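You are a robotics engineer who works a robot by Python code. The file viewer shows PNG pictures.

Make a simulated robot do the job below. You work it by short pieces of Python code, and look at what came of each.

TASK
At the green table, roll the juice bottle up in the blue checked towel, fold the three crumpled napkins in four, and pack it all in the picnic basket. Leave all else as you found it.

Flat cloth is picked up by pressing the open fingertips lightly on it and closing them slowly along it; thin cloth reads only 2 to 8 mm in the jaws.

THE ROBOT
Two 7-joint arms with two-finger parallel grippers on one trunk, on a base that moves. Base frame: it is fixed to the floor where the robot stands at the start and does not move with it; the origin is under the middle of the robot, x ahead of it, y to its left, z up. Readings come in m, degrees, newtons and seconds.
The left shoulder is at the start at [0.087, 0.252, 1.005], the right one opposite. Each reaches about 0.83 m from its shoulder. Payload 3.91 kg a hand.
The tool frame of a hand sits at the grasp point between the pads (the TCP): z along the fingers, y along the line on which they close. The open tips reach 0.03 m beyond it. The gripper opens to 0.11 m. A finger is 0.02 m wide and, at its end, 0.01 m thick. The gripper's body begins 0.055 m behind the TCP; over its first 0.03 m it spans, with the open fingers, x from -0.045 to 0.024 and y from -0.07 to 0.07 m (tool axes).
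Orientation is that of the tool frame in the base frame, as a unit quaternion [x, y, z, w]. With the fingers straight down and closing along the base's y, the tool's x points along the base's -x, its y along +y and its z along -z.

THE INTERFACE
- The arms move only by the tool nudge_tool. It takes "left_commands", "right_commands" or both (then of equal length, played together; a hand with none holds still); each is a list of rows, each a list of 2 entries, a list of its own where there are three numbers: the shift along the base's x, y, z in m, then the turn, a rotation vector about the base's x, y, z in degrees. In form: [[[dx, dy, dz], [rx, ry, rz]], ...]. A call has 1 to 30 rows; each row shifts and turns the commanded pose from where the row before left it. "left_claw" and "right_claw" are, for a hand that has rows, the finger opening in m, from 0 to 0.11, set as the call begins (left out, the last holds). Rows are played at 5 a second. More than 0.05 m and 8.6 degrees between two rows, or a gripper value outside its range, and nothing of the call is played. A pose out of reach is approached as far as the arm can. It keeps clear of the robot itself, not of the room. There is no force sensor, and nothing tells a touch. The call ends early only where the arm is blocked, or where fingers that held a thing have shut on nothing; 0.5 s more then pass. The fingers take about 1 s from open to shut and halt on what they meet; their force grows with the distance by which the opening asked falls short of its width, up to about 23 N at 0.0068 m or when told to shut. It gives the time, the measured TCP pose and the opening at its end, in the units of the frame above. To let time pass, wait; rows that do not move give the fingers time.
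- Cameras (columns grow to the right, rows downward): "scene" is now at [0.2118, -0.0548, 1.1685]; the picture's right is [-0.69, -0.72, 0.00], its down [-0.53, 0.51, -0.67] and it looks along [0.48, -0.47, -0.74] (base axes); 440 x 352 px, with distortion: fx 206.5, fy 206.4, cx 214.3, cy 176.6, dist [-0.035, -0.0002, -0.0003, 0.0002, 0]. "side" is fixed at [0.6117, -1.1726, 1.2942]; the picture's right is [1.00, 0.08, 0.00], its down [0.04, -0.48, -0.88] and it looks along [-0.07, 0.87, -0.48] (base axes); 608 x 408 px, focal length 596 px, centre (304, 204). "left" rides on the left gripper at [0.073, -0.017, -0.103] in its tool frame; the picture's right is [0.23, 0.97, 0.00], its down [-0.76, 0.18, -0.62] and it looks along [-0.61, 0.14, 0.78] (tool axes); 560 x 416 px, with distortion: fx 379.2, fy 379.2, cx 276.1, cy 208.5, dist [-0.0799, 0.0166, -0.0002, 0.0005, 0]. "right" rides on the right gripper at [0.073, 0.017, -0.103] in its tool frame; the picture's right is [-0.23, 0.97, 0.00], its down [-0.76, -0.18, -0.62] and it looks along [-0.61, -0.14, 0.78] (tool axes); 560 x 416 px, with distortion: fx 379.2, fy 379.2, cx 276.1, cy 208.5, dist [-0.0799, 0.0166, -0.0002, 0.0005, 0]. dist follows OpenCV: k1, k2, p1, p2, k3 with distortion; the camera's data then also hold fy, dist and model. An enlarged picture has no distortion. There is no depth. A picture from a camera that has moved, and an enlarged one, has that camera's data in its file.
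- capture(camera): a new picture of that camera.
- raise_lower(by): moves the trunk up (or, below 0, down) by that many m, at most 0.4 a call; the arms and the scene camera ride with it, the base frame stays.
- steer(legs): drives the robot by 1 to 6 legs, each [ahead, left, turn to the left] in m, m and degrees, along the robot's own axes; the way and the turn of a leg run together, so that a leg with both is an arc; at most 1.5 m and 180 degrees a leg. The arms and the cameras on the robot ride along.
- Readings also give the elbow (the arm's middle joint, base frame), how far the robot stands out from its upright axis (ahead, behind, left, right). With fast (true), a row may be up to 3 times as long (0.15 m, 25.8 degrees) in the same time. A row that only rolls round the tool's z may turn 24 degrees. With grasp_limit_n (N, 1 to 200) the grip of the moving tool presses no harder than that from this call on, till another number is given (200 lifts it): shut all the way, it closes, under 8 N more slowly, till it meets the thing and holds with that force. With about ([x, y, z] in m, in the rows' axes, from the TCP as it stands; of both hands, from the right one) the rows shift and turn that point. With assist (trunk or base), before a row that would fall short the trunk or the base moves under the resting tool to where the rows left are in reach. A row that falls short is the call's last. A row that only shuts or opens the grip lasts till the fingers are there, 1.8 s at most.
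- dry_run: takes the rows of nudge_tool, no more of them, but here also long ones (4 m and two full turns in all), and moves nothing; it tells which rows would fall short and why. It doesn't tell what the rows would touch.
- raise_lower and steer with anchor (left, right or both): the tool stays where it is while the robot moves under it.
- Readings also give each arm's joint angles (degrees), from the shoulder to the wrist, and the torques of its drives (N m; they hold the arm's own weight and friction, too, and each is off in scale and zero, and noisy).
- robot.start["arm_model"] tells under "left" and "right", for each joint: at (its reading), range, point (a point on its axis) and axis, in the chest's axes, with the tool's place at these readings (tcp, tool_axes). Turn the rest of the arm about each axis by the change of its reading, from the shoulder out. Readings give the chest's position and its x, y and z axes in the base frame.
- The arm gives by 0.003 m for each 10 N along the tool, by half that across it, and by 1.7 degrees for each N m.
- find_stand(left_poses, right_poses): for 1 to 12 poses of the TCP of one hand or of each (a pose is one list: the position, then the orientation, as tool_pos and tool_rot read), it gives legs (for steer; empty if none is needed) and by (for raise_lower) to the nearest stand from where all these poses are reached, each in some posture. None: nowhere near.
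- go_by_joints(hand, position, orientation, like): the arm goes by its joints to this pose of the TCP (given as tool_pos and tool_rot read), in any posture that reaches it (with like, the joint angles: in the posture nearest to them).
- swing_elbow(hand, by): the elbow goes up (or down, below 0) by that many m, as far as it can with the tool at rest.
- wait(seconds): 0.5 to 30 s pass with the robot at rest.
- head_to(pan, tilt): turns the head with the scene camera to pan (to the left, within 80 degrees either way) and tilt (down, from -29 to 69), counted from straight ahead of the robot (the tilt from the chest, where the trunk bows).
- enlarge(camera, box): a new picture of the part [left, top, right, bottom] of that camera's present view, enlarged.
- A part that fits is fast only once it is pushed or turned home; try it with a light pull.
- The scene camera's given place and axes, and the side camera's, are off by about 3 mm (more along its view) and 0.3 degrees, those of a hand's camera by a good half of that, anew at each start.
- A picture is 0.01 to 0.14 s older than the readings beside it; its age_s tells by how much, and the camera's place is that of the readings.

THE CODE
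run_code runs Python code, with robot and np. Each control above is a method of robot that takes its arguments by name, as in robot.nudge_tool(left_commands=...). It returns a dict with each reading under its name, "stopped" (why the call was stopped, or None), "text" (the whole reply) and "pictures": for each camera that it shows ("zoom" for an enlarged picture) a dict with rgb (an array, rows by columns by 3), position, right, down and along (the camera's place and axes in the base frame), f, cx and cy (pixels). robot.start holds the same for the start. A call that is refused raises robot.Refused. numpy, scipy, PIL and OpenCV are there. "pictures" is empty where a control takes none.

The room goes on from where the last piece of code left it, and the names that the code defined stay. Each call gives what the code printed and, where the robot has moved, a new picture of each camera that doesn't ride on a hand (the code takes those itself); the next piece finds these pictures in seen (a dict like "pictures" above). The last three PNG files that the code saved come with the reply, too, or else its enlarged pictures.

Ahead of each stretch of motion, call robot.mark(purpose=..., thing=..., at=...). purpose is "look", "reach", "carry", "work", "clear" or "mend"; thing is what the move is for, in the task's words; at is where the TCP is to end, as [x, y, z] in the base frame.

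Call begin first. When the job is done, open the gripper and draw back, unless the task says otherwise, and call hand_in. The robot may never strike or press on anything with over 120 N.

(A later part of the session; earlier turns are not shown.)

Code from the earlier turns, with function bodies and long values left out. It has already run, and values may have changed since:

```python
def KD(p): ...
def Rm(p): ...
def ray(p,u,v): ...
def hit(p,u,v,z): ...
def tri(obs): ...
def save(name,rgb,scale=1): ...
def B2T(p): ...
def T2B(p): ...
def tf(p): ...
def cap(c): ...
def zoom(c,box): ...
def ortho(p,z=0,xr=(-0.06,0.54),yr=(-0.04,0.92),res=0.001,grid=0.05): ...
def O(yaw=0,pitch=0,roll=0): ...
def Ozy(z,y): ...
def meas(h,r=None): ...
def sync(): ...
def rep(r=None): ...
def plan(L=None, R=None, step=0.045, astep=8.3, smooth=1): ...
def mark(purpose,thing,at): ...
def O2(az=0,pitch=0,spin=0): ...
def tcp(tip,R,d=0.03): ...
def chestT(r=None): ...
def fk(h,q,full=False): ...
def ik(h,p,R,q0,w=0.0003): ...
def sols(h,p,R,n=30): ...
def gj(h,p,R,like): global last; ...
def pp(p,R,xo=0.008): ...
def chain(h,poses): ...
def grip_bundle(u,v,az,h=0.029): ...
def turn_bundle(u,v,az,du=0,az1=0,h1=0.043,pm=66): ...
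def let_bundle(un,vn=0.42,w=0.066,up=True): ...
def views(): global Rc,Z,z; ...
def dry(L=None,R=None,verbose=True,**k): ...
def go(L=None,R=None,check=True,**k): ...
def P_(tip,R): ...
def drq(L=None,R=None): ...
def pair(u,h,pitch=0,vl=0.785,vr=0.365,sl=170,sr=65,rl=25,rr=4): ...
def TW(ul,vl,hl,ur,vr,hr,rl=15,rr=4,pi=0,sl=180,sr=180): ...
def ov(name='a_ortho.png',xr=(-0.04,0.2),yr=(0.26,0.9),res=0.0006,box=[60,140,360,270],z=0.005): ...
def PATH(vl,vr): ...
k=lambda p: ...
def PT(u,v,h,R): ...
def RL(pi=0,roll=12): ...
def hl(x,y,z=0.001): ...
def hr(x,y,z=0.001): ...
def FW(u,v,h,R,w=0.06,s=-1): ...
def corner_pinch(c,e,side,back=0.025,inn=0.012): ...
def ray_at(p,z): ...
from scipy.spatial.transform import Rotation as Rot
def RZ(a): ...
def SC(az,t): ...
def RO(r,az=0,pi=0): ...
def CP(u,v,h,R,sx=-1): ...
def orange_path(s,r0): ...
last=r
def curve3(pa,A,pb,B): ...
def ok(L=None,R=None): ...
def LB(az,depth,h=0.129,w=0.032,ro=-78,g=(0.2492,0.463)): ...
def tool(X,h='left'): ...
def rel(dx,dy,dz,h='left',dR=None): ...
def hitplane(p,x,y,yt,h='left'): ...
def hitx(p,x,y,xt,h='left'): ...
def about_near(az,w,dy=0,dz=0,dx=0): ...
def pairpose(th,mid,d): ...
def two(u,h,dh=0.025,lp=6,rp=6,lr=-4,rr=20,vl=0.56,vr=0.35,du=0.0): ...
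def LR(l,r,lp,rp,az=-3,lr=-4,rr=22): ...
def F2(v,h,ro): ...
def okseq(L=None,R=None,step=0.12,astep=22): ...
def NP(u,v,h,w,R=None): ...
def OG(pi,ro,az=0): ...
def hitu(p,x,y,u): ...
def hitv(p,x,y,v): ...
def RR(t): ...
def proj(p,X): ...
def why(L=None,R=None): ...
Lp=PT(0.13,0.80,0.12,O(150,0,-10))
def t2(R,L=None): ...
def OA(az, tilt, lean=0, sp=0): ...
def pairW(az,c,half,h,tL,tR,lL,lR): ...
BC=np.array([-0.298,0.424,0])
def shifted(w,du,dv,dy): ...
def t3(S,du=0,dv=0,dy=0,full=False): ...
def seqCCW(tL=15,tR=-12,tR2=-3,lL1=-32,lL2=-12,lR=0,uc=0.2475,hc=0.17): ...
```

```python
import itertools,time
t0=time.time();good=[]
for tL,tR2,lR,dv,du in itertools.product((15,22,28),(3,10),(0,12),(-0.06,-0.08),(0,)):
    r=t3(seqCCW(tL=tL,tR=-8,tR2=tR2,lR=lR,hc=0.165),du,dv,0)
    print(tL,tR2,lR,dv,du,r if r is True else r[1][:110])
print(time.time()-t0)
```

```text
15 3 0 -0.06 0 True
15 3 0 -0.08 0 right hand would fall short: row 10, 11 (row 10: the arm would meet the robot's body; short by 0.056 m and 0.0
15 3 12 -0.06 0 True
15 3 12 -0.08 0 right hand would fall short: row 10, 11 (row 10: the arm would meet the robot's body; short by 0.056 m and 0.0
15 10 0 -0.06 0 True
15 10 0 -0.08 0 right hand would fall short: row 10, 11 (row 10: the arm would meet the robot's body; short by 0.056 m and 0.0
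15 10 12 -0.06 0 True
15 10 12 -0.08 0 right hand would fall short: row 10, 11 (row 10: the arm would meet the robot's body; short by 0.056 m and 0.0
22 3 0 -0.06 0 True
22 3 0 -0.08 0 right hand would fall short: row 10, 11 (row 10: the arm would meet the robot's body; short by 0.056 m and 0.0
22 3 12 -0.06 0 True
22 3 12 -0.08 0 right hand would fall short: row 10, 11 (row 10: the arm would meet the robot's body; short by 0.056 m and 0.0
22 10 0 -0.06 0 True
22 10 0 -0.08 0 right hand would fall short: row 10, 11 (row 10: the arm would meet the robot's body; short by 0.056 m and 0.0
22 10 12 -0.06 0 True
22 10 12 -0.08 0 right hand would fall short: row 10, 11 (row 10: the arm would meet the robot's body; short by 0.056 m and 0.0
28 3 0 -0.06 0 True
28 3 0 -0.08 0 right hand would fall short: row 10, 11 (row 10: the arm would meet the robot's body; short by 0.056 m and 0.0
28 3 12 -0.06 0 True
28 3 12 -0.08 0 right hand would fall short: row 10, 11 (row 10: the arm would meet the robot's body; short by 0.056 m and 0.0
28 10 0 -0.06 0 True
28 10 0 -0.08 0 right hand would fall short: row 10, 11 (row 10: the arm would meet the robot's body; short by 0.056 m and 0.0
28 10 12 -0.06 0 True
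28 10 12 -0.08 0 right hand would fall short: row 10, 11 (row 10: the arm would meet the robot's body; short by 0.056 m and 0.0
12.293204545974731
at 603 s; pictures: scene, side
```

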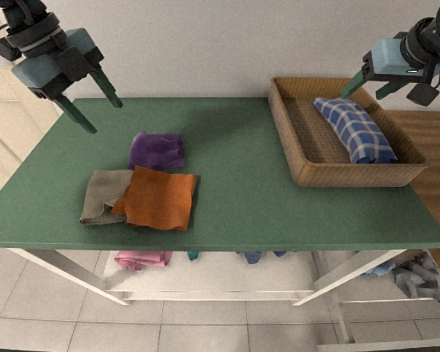

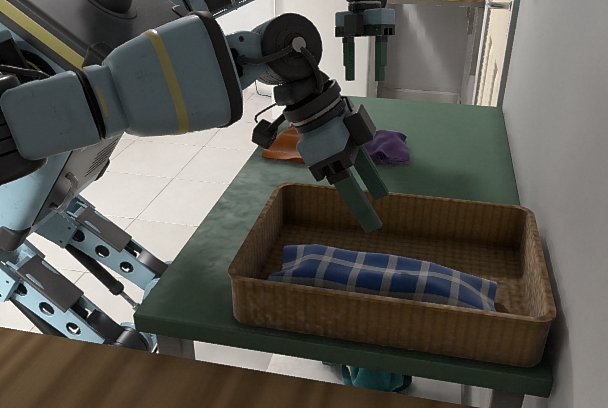

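```python
Rp=OA(24,33,-4)
Lpark=PT(0.15,0.78,0.10,OA(-90,20,0,180))
Rw=[PT(0.27,0.25,0.14,OA(6,32,0)),PT(0.245,0.47,0.115,OA(18,33,-2)),CP(0.226,0.603,0.05,Rp,1)]
Lw=[PT(0.18,0.72,0.13,O(190,3,-16)),PT(0.16,0.78,0.12,O(130,0,-18)),Lpark]
print(t2(Rw+[CP(0.228,0.606,0.0,Rp,1)],Lw+[None]))
print(dry(Lw,Rw))
```

```text
True
every row is in reach
True
at 603 s; pictures: scene, side
```

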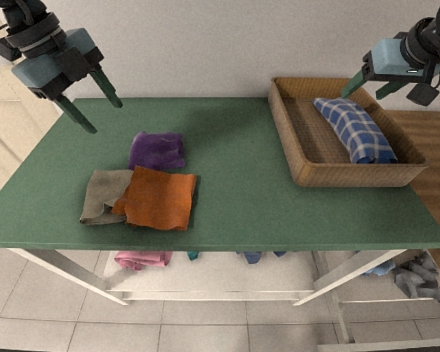

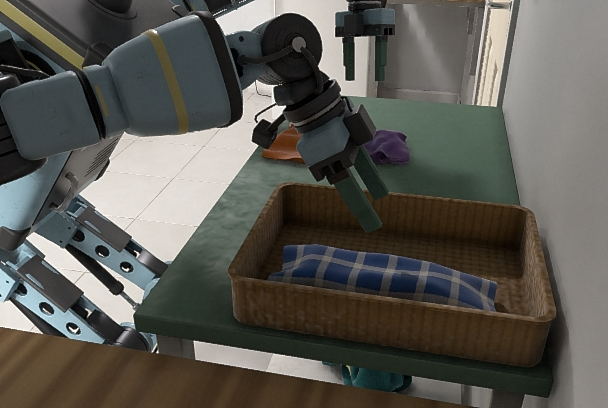

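```python
mark('reach','purple napkin',CP(0.228,0.606,0.002,Rp,1)[0])
go(Lw,Rw,lc=0.05,rc=0.05)
pr=cap('right'); save('a.png',pr['rgb'],1.6)
im=ortho(pr,z=0.006,xr=(0.12,0.34),yr=(0.47,0.70),res=0.0003,grid=0.02); save('b.png',im,1)
Zd=zoom('side',[250,80,420,190]); save('c.png',Zd['rgb'],1.6)
```

```text
20 rows
t 608.3 stopped: None
left p [0.1473 0.7916 0.1277] err [-2.7  1.3 -0.5] aerr 0.2 w 0.0497 z [-0.   -0.34 -0.94] y [-1.  0. -0.]
   q [137.7, 66.5, -85.2, 93.6, -66.3, 95.6, -58.9] tq [13.72, -1.53, 8.35, 0.79, 0.15, -0.39, 0.21] elb [-0.13  0.97  0.22]
right p [0.2185 0.6034 0.0793] err [ 0.7  1.6 -1.2] aerr 0.5 w 0.0504 z [ 0.52  0.16 -0.84] y [-0.4   0.91 -0.07]
   q [127.2, -13.4, -81.8, 65.9, 59.4, -81.9, 54.7] tq [17.81, 0.99, 7.75, -0.48, -0.46, 0.31, 0.09] elb [0.04 0.28 0.2 ]
at 608 s; pictures: scene, side, a.png, b.png, c.png
```

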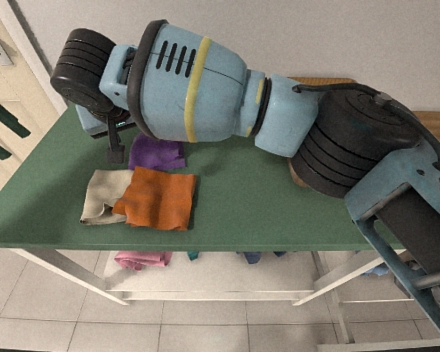

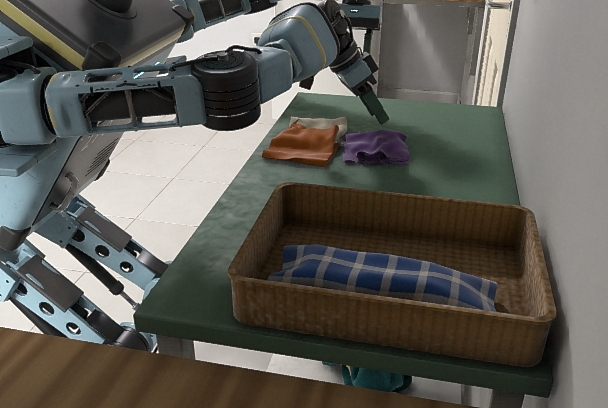

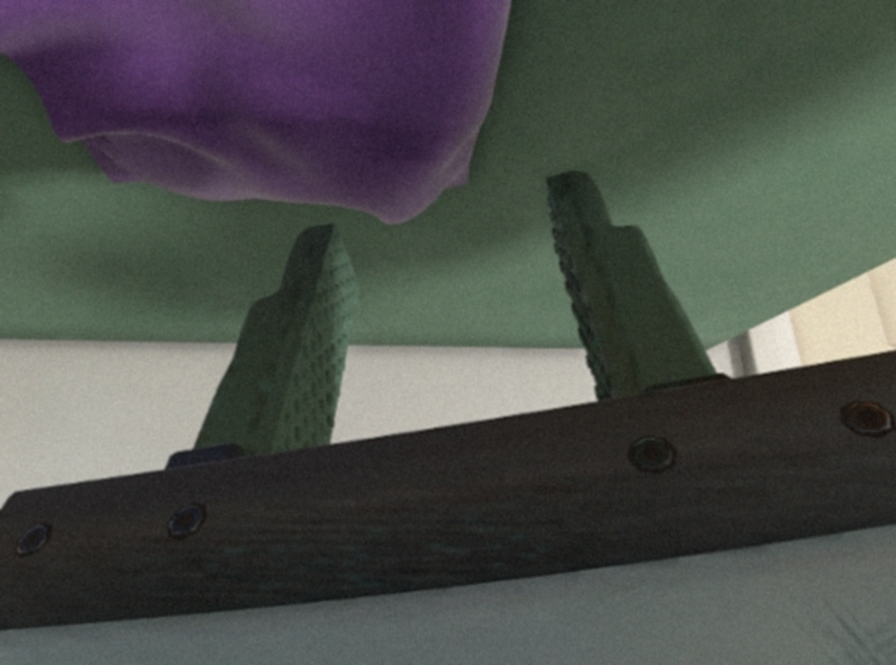

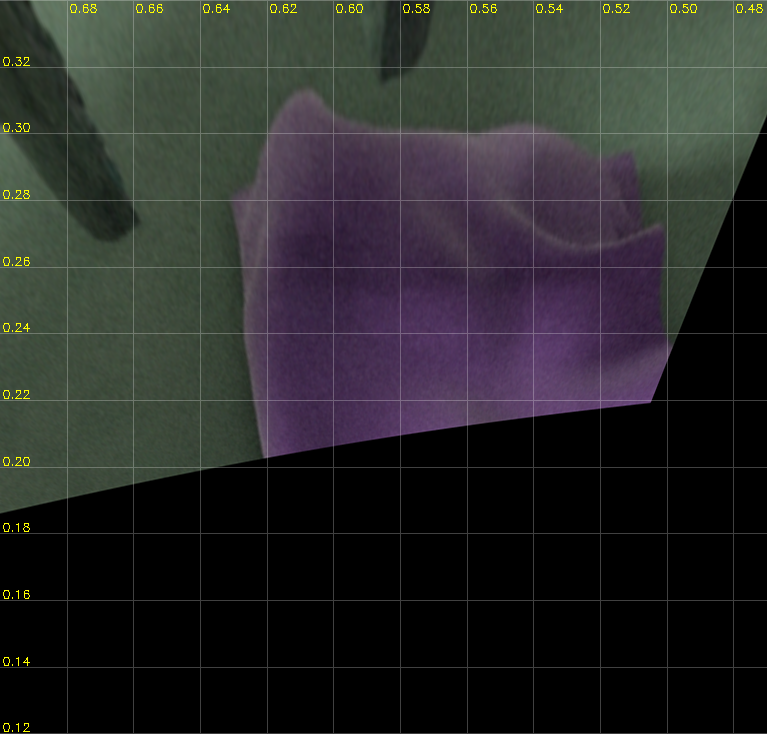

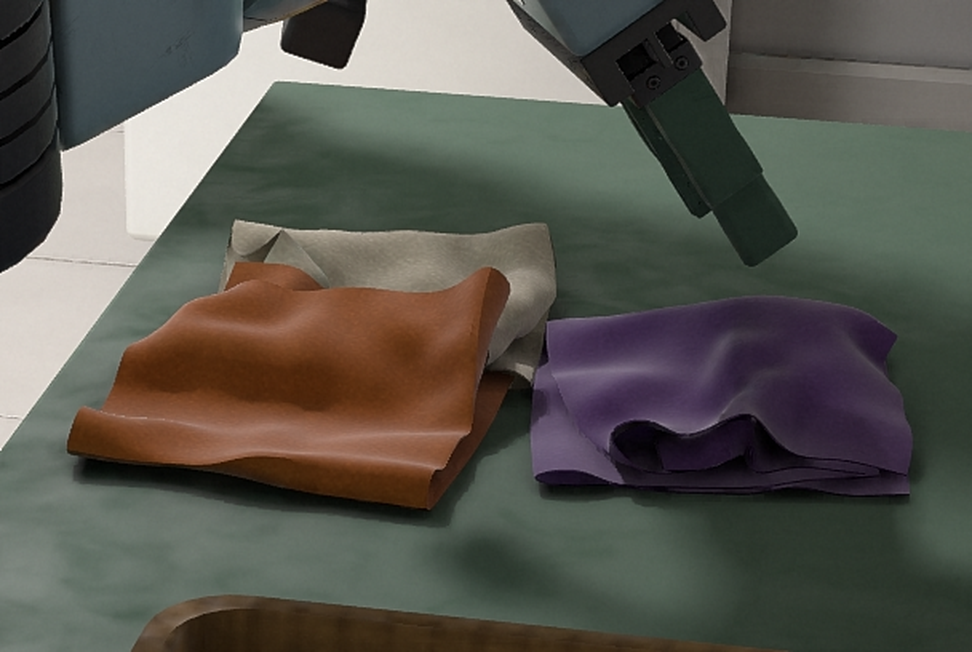

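```python
go(R=[CP(0.232,0.611,0.02,Rp,1),CP(0.232,0.611,0.001,Rp,1)],step=[0.02,0.007])
pr=cap('right'); save('a.png',pr['rgb'],1.6)
Zd=zoom('side',[250,80,420,190]); save('c.png',Zd['rgb'],1.6)
```

```text
right hand would fall short: row 2 (row 2: the arm would meet the robot's body; short by 0.008 m and 0.0 degrees; another posture of the arm reaches the last pose; with assist the robot looks for a place from which the rows are in reach)
Traceback (most recent call last):
  File "code293", line 1, in <module>
    go(R=[CP(0.232,0.611,0.02,Rp,1),CP(0.232,0.611,0.001,Rp,1)],step=[0.02,0.007])
    ~~^^^^^^^^^^^^^^^^^^^^^^^^^^^^^^^^^^^^^^^^^^^^^^^^^^^^^^^^^^^^^^^^^^^^^^^^^^^^
  File "code35", line 13, in go
    if check and not dry(L,R,verbose=False,step=k.get('step',0.045)): raise RuntimeError('not in reach, not moved')
                                                                      ^^^^^^^^^^^^^^^^^^^^^^^^^^^^^^^^^^^^^^^^^^^^^
RuntimeError: not in reach, not moved
at 608 s; pictures: scene, side
```

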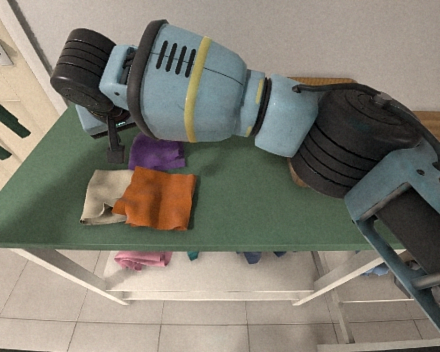

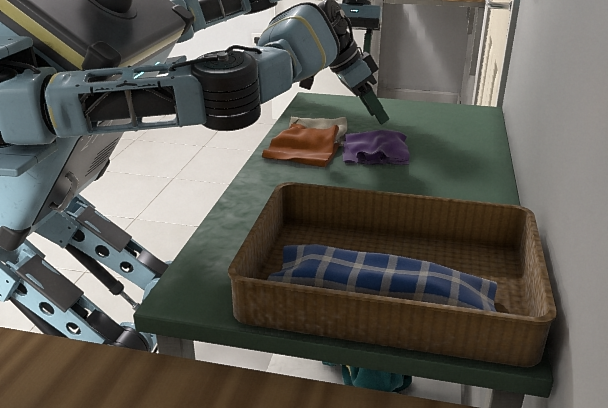

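```python
for az,pi,ln in ((26,33,-4),(28,33,-4),(30,33,-4),(26,36,-4),(28,35,-4),(26,33,-2),(28,34,-3),(32,32,-4)):
    Rq=OA(az,pi,ln)
    print(az,pi,ln,dry(None,[CP(0.232,0.611,0.03,Rq,1),CP(0.232,0.611,0.001,Rq,1)],verbose=False,step=[0.02,0.007]))
```

```text
26 33 -4 True
28 33 -4 True
30 33 -4 True
26 36 -4 True
28 35 -4 True
26 33 -2 True
28 34 -3 True
32 32 -4 True
at 608 s; pictures: scene, side
```

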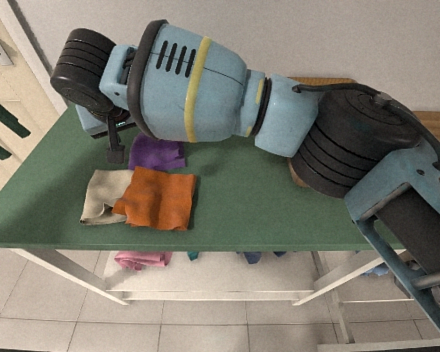

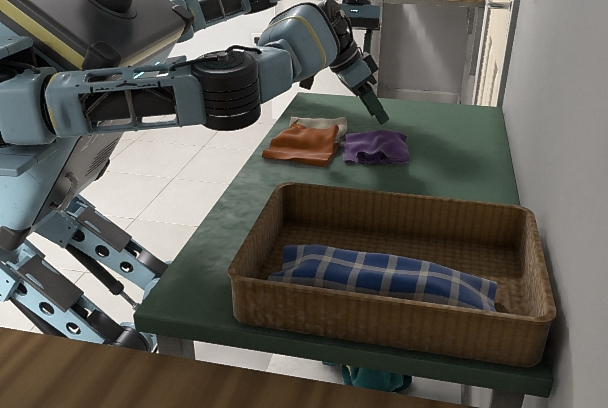

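```python
Rp=OA(27,33.5,-3.5)
go(R=[CP(0.232,0.611,0.025,Rp,1),CP(0.232,0.611,0.001,Rp,1)],step=[0.02,0.008])
pr=cap('right'); save('a.png',pr['rgb'],1.6)
Zd=zoom('side',[250,80,420,190]); save('c.png',Zd['rgb'],1.6)
```

```text
5 rows
t 609.7 stopped: None
left p [0.1469 0.7912 0.1282] err [-3.1  0.9  0. ] aerr 0.0 w 0.0497 z [-0.   -0.34 -0.94] y [-1.  0.  0.]
   q [137.8, 66.5, -85.1, 93.6, -66.2, 95.8, -58.7] tq [13.94, -1.54, 7.86, 0.77, -0.02, -0.42, 0.09] elb [-0.13  0.97  0.22]
right p [0.2247 0.6104 0.0332] err [0.9 1.5 1.7] aerr 0.5 w 0.0504 z [ 0.52  0.21 -0.83] y [-0.45  0.89 -0.06]
   q [123.1, -13.0, -85.3, 65.6, 57.0, -75.2, 53.3] tq [15.17, -0.1, 6.11, 0.17, 0.04, -0.04, 0.02] elb [0.04 0.28 0.17]
at 610 s; pictures: scene, side, a.png, c.png
```

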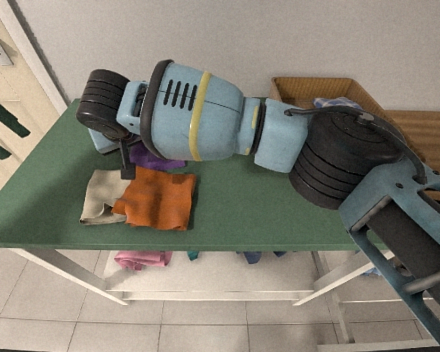

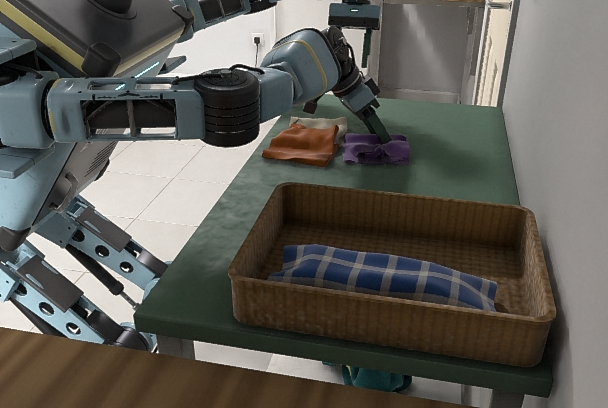

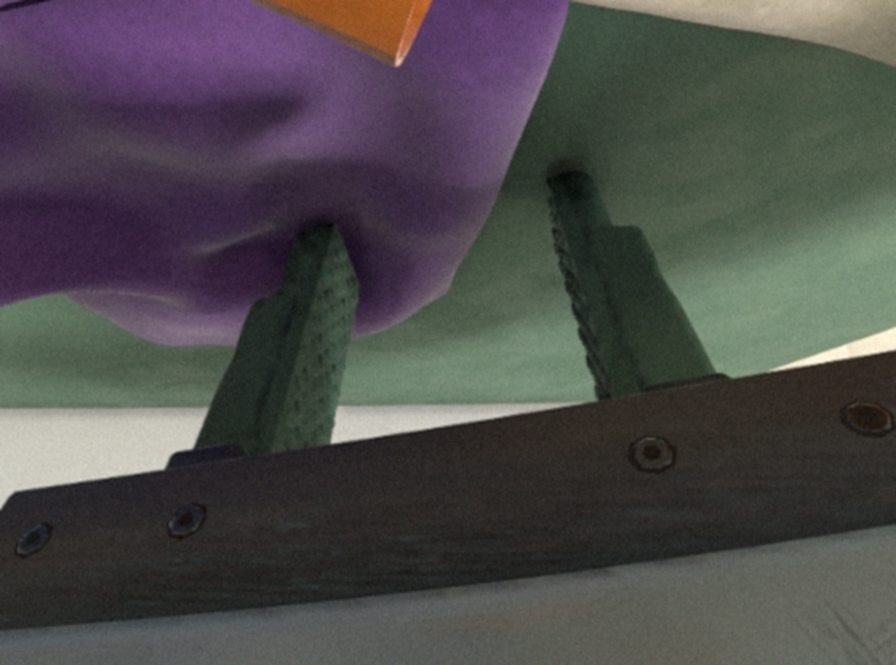

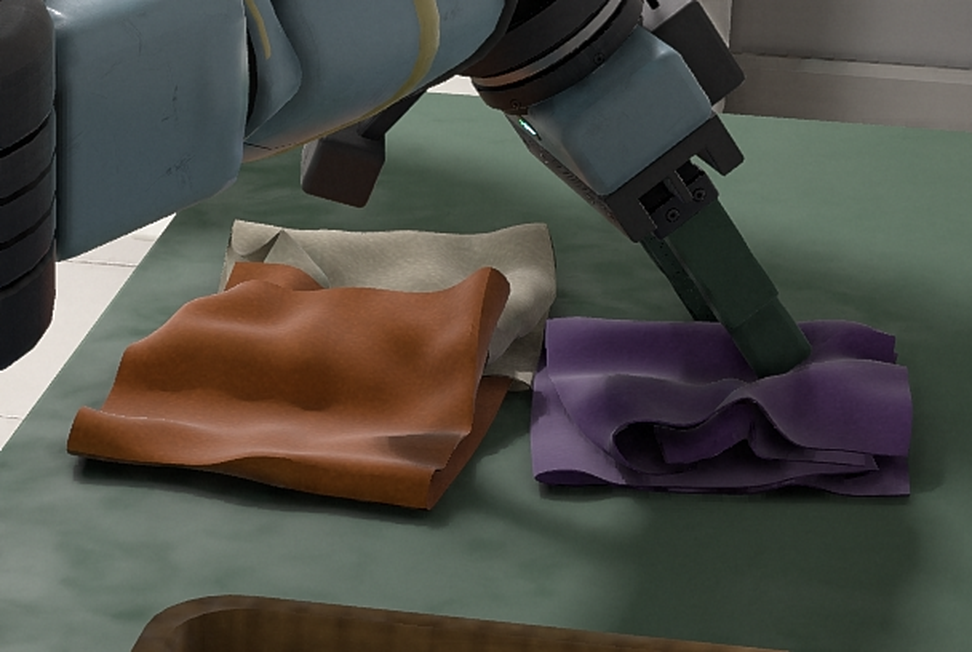

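```python
go(R=[CP(0.243,0.597,0.001,Rp,1),None,None],rc=0.0,step=0.004,grasp_limit_n=7.5)
pr=cap('right'); save('a.png',pr['rgb'],1.6)
Zd=zoom('side',[250,80,420,190]); save('c.png',Zd['rgb'],1.6)
```

```text
7 rows
t 611.6 stopped: None
left p [0.1471 0.791  0.1281] err [-2.9  0.8 -0.1] aerr 0.0 w 0.0497 z [-0.   -0.34 -0.94] y [-1.  0.  0.]
   q [137.8, 66.5, -85.2, 93.6, -66.2, 95.7, -58.7] tq [14.56, -1.11, 8.08, 0.19, 0.01, -0.39, 0.19] elb [-0.13  0.97  0.22]
right p [0.2361 0.5949 0.0328] err [ 1.2 -0.   1.3] aerr 0.4 w 0.0281 z [ 0.51  0.21 -0.83] y [-0.45  0.89 -0.06]
   q [122.8, -10.9, -84.8, 66.1, 57.3, -75.1, 51.8] tq [15.8, -0.25, 6.22, -0.07, 0.05, 0.11, 0.07] elb [0.04 0.26 0.17]
at 612 s; pictures: scene, side, a.png, c.png
```

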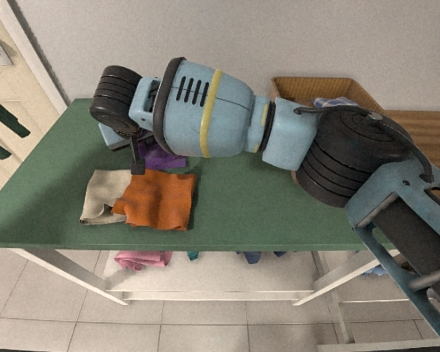

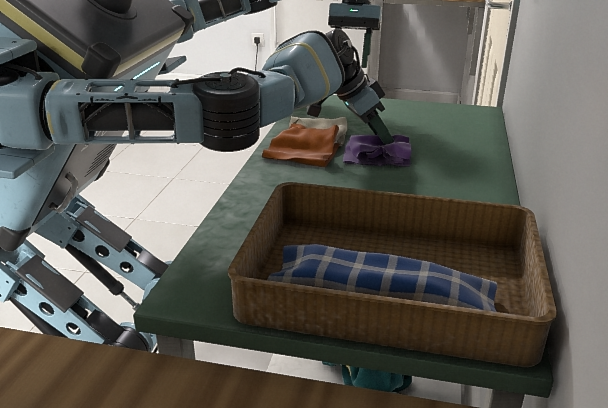

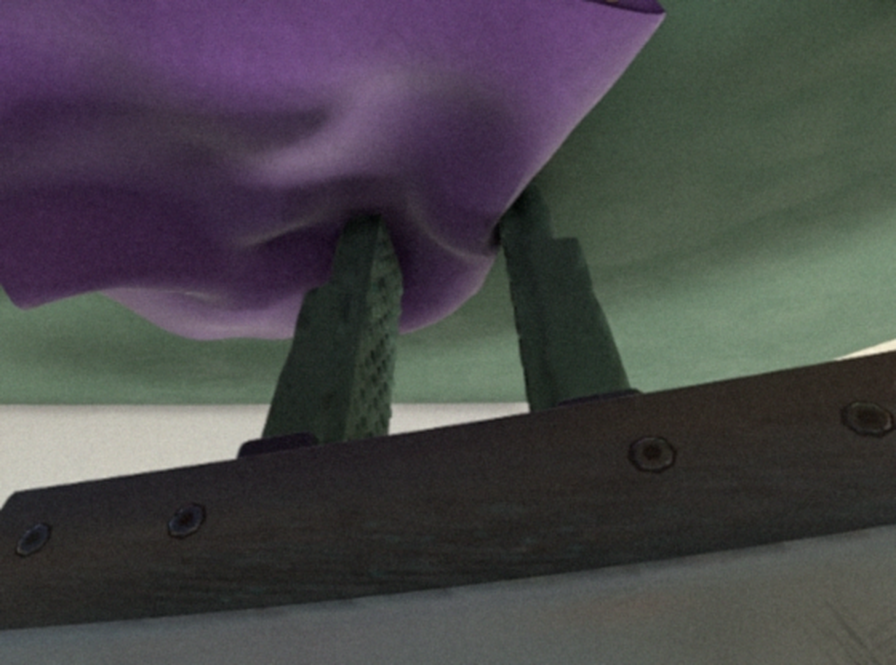

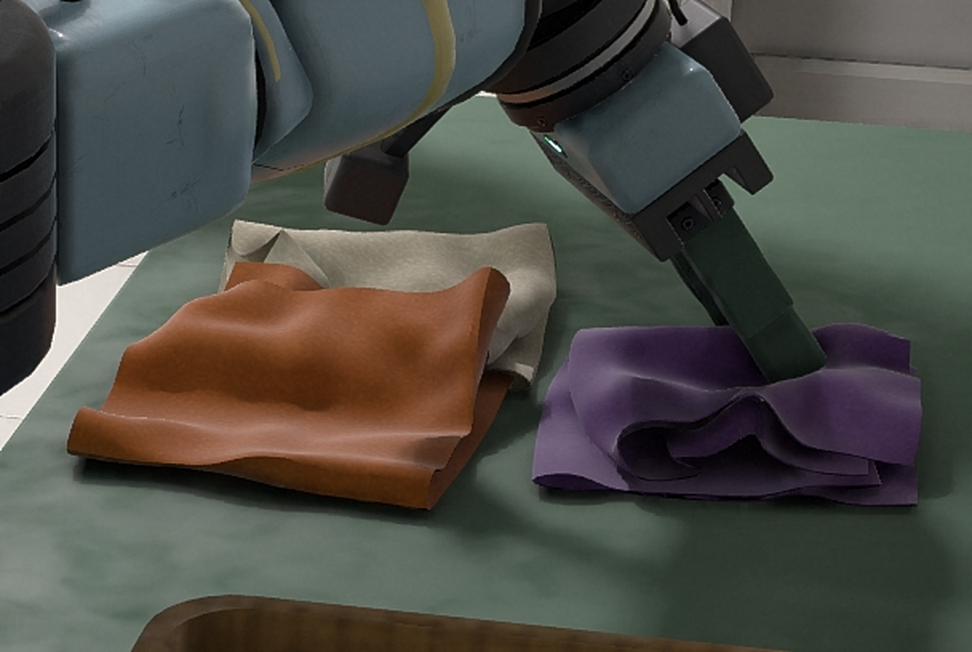

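```python
go(R=[None,None,None,None],rc=0.0,grasp_limit_n=7.5,quiet=True); print(last['right_grip_width'])
pr0=cap('right'); save('b.png',pr0['rgb'],1.2)
go(R=[None,None],rc=0.0,grasp_limit_n=30)
pr=cap('right'); save('a.png',pr['rgb'],1.6)
Zd=zoom('side',[250,80,420,190]); save('c.png',Zd['rgb'],1.6)
```

```text
0.0108
2 rows
t 613.7 stopped: None
left p [0.147  0.7913 0.128 ] err [-3.   1.1 -0.2] aerr 0.0 w 0.0497 z [-0.   -0.34 -0.94] y [-1.  0.  0.]
   q [137.8, 66.5, -85.2, 93.6, -66.2, 95.7, -58.7] tq [14.15, -2.05, 8.03, 0.99, 0.08, -0.4, 0.09] elb [-0.13  0.97  0.22]
right p [0.2361 0.5958 0.0333] err [1.2 0.9 1.8] aerr 0.1 w 0.0044 z [ 0.52  0.21 -0.83] y [-0.45  0.89 -0.06]
   q [122.8, -11.1, -84.8, 66.0, 57.0, -75.2, 51.5] tq [15.82, 0.33, 6.09, -0.41, 0.05, -0.22, 0.09] elb [0.04 0.26 0.17]
at 614 s; pictures: scene, side, b.png, a.png, c.png
```

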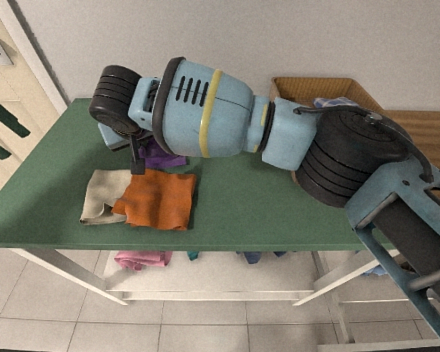

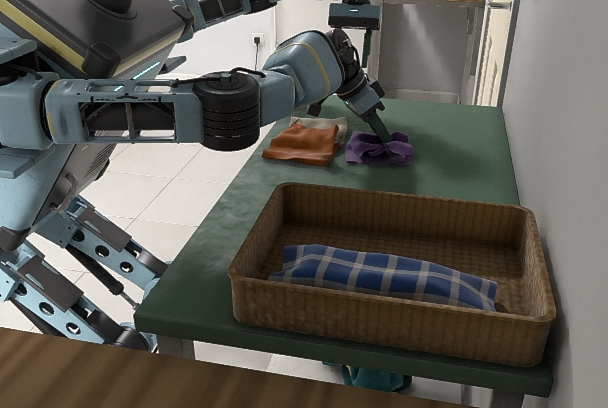

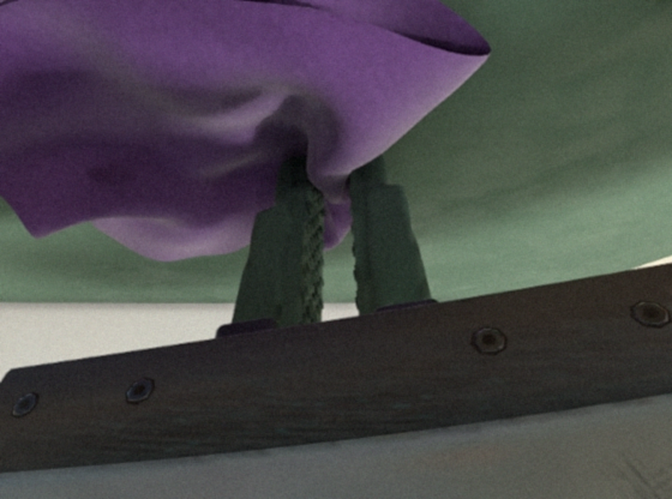

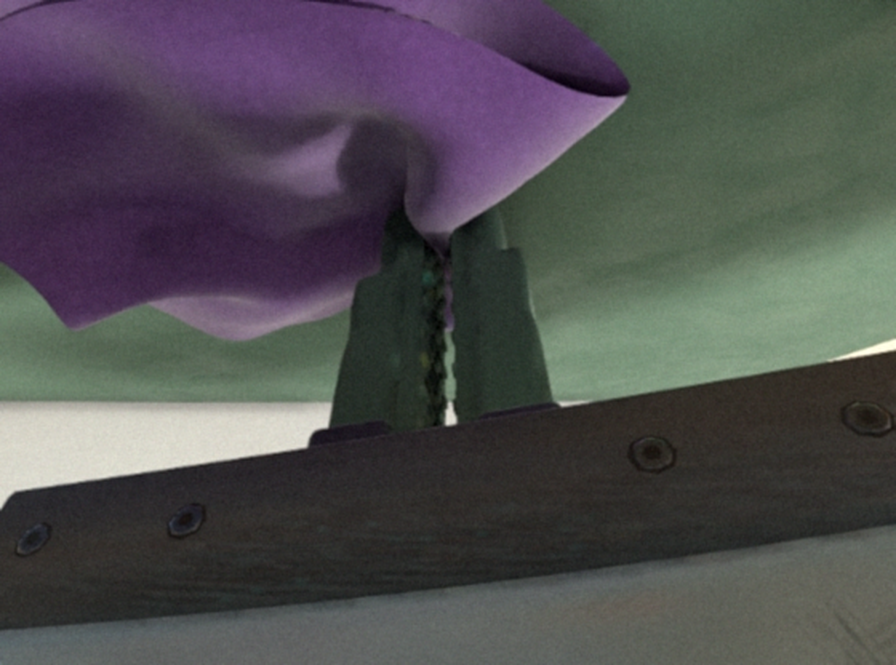

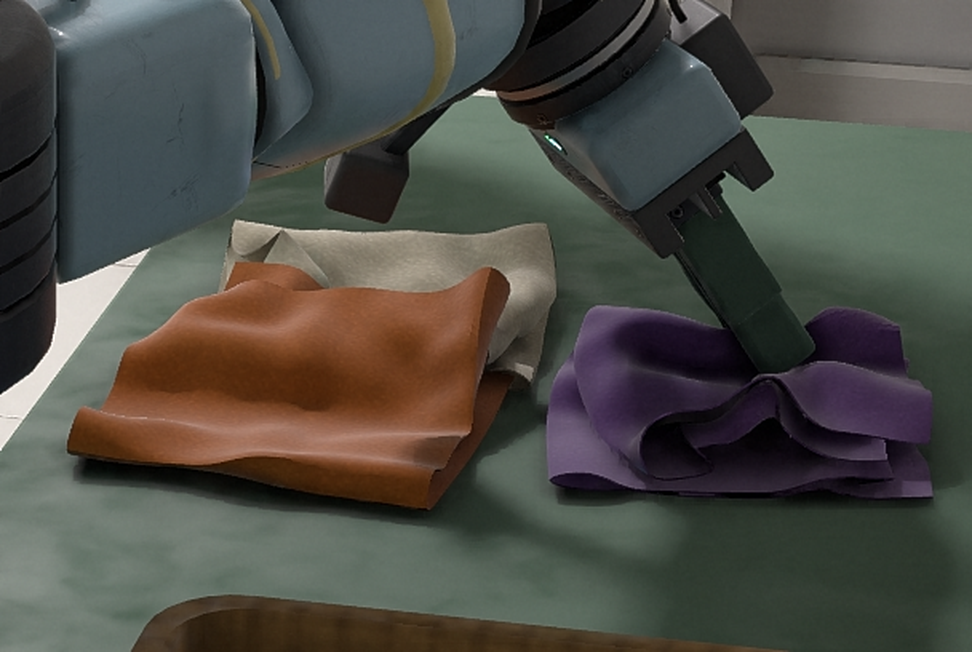

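```python
mark('carry','purple napkin',PT(0.395,0.205,0.015,OA(15,24,0))[0])
go(R=[CP(0.247,0.588,0.036,Rp,1)],step=0.012)
pr=cap('right'); save('a.png',pr['rgb'],1.4)
Zd=zoom('side',[250,80,440,190]); save('c.png',Zd['rgb'],1.6)
pl=cap('left'); save('b.png',pl['rgb'],1.4)
```

```text
4 rows
t 614.9 stopped: None
left p [0.1473 0.7913 0.1279] err [-2.7  1.  -0.3] aerr 0.0 w 0.0497 z [-0.   -0.34 -0.94] y [-1.  0.  0.]
   q [137.8, 66.5, -85.2, 93.6, -66.2, 95.7, -58.7] tq [13.83, -1.83, 8.13, 0.18, 0.04, -0.34, 0.07] elb [-0.13  0.97  0.22]
right p [0.2399 0.5861 0.0663] err [ 1.1  0.2 -0.2] aerr 0.2 w 0.003 z [ 0.51  0.2  -0.83] y [-0.45  0.89 -0.06]
   q [125.4, -9.9, -81.9, 66.5, 59.1, -78.0, 49.4] tq [18.77, 0.16, 7.71, -0.15, -0.32, 0.27, 0.04] elb [0.04 0.26 0.19]
at 615 s; pictures: scene, side, a.png, c.png, b.png
```

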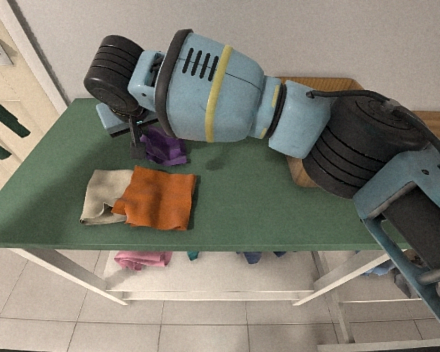

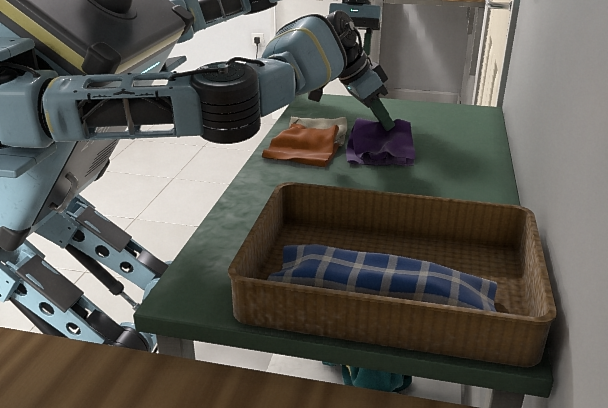

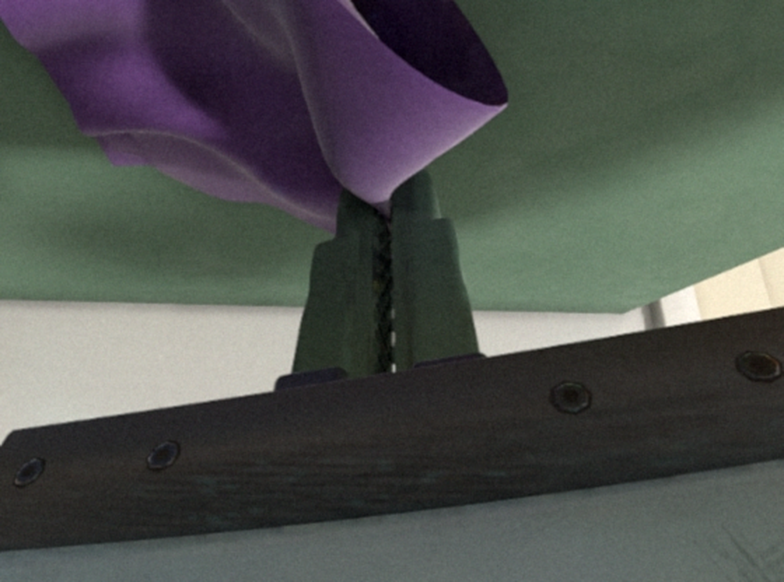

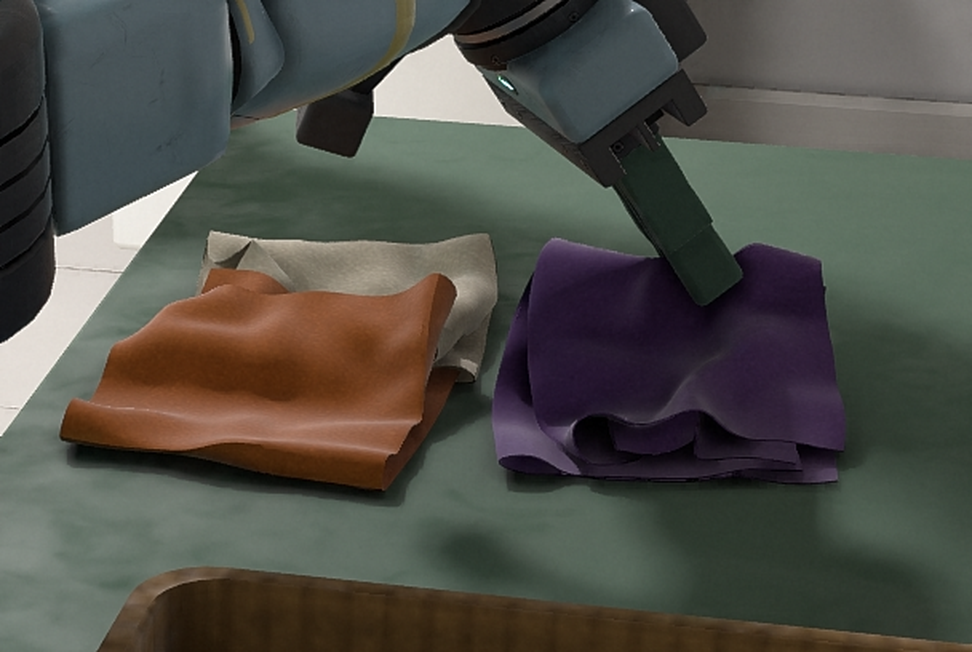

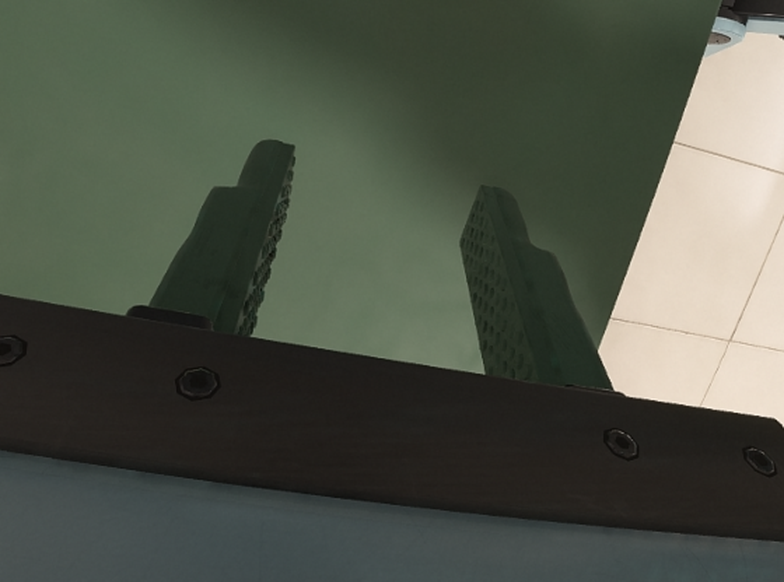

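```python
go(R=[CP(0.256,0.555,0.078,Rp,1),CP(0.27,0.51,0.115,OA(25,32,-2),1)],step=0.02)
pr=cap('right'); save('a.png',pr['rgb'],1.4)
Zd=zoom('side',[300,40,480,190]); save('c.png',Zd['rgb'],1.6)
Zs=zoom('scene',[130,40,270,180]); save('b.png',Zs['rgb'],1.8)
```

```text
7 rows
t 616.8 stopped: None
left p [0.1473 0.7914 0.1278] err [-2.7  1.1 -0.4] aerr 0.0 w 0.0497 z [-0.   -0.34 -0.94] y [-1.  0.  0.]
   q [137.6, 66.5, -85.3, 93.6, -66.3, 95.5, -58.8] tq [14.03, -1.71, 8.41, 0.99, 0.0, -0.39, 0.18] elb [-0.13  0.97  0.22]
right p [0.2639 0.509  0.1456] err [ 1.1  1.2 -0.1] aerr 0.3 w 0.003 z [ 0.49  0.19 -0.85] y [-0.42  0.91 -0.04]
   q [131.7, 0.2, -76.6, 70.8, 67.5, -83.5, 44.5] tq [19.49, 0.68, 7.81, -0.94, -0.43, 0.22, 0.07] elb [0.05 0.2  0.23]
at 618 s; pictures: scene, side, a.png, c.png, b.png
```

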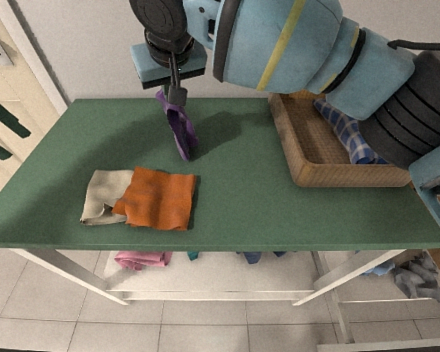

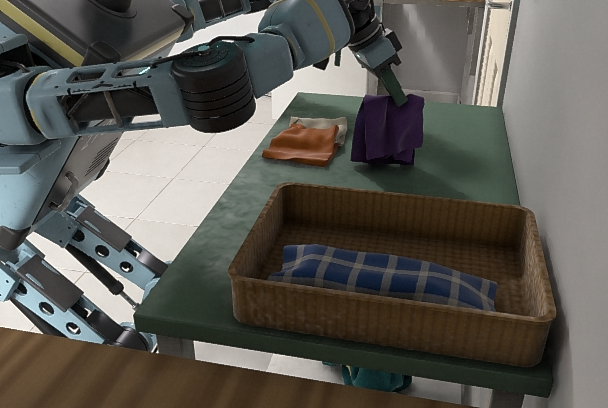

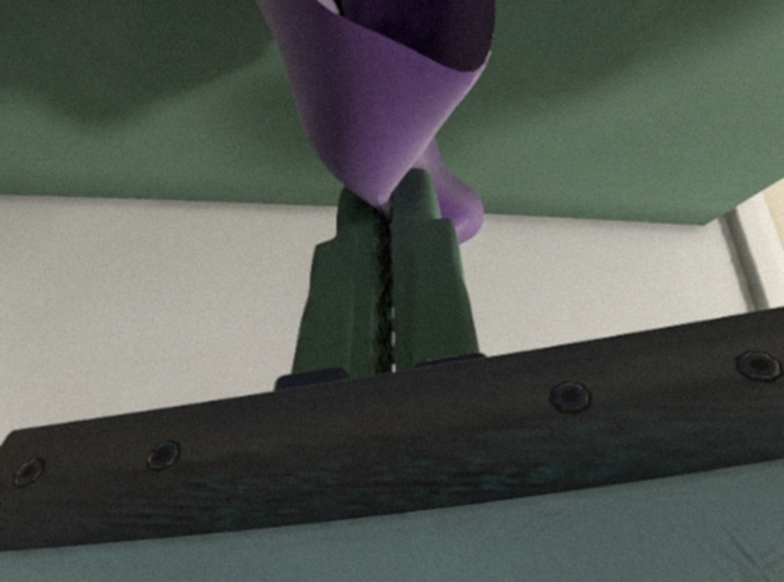

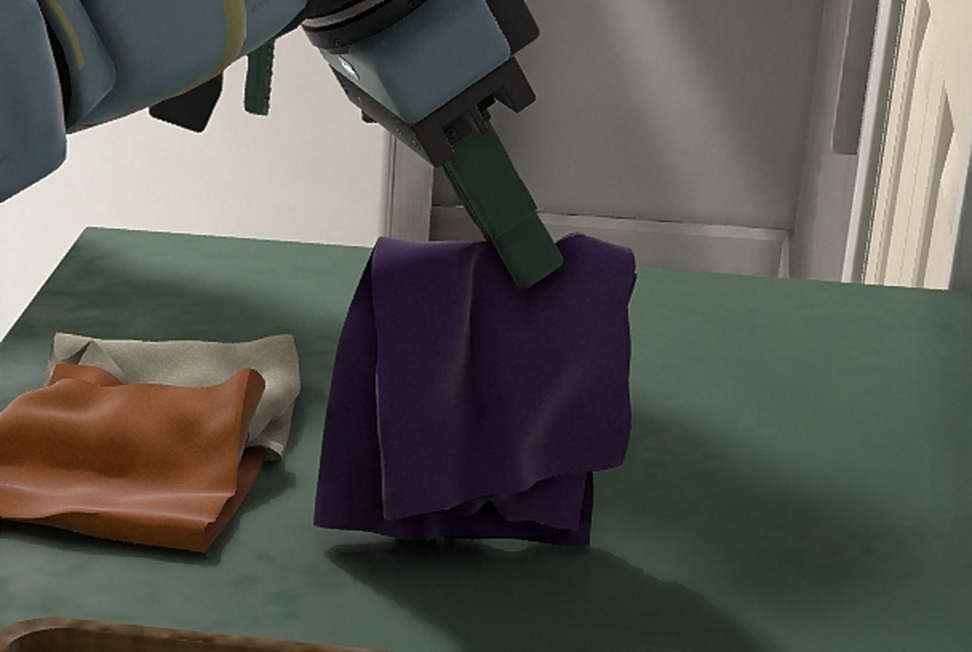

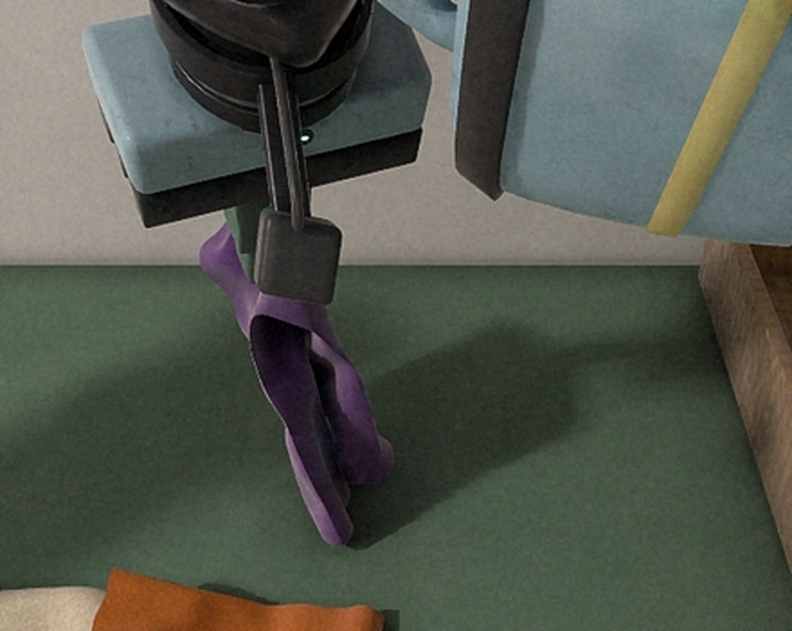

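```python
for nm,a,b in (('near bottom',(315,527),(340,545)),('top near',(378,238),(262,316)),('top far',(635,255),(205,255)),('top-half near bottom',(386,518),(388,470))):
    print(nm,tri([(Zd,a[0]/1.6,a[1]/1.6),(Zs,b[0]/1.8,b[1]/1.8)]))
for nm,a in (('far bottom',(590,545)),('far top-layer',(625,463)),('far mid',(632,300))):
    print(nm,[np.round(hitv(Zd,a[0]/1.6,a[1]/1.6,v),3) for v in (0.50,0.52,0.54)])
print(meas('right')[0]+meas('right')[1].apply([0.01,0,0.03]))
```

```text
near bottom (array([0.1959, 0.4878, 0.0084]), array([0.0022, 0.0022]))
top near (array([0.2143, 0.5106, 0.1302]), array([0.0027, 0.0027]))
top far (array([0.3165, 0.5606, 0.1086]), array([0.0082, 0.0082]))
top-half near bottom (array([0.2297, 0.4629, 0.0281]), array([0.0007, 0.0007]))
far bottom [array([0.314, 0.5  , 0.008]), array([ 0.313,  0.52 , -0.001]), array([ 0.313,  0.54 , -0.01 ])]
far top-layer [array([0.325, 0.5  , 0.047]), array([0.325, 0.52 , 0.038]), array([0.325, 0.54 , 0.03 ])]
far mid [array([0.321, 0.5  , 0.118]), array([0.321, 0.52 , 0.111]), array([0.321, 0.54 , 0.104])]
[0.2711 0.5111 0.1149]
at 618 s; pictures: none, as the robot has not moved
```

```python
Rb=OA(7,30,0)
W=[CP(0.30,0.41,0.185,OA(19,31,0),1),CP(0.355,0.27,0.198,OA(11,31,0),1),CP(0.39,0.175,0.18,OA(8,31,0),1),CP(0.398,0.142,0.14,Rb,1)]
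W2=[CP(0.398,0.132,0.118,Rb,1),CP(0.398,0.17,0.095,Rb,1),CP(0.398,0.20,0.06,Rb,1),CP(0.398,0.221,0.018,Rb,1)]
print(okseq(R=W+W2))
go(R=W,step=0.03)
Z=zoom('scene',[255,40,440,200]); save('a.png',Z['rgb'],1.6)
Z2=zoom('side',[330,100,580,370]); save('b.png',Z2['rgb'],1.6)
pr=cap('right'); save('c.png',pr['rgb'],1.2)
```

```text
(10, True)
17 rows
t 621.5 stopped: None
left p [0.1472 0.7916 0.1279] err [-2.8  1.4 -0.3] aerr 0.0 w 0.0497 z [-0.   -0.34 -0.94] y [-1.  0.  0.]
   q [137.7, 66.5, -85.2, 93.6, -66.2, 95.7, -58.7] tq [14.39, -1.95, 8.26, 0.68, 0.04, -0.39, 0.03] elb [-0.13  0.97  0.22]
right p [0.3931 0.1422 0.1708] err [ 1.4  0.9 -0.2] aerr 0.3 w 0.003 z [ 0.5   0.06 -0.86] y [-0.12  0.99  0.  ]
   q [132.4, 28.2, -71.7, 52.8, 72.9, -81.8, 16.2] tq [21.6, -0.94, 6.82, 0.3, 0.0, 0.33, 0.03] elb [0.02 0.04 0.23]
at 622 s; pictures: scene, side, a.png, b.png, c.png
```

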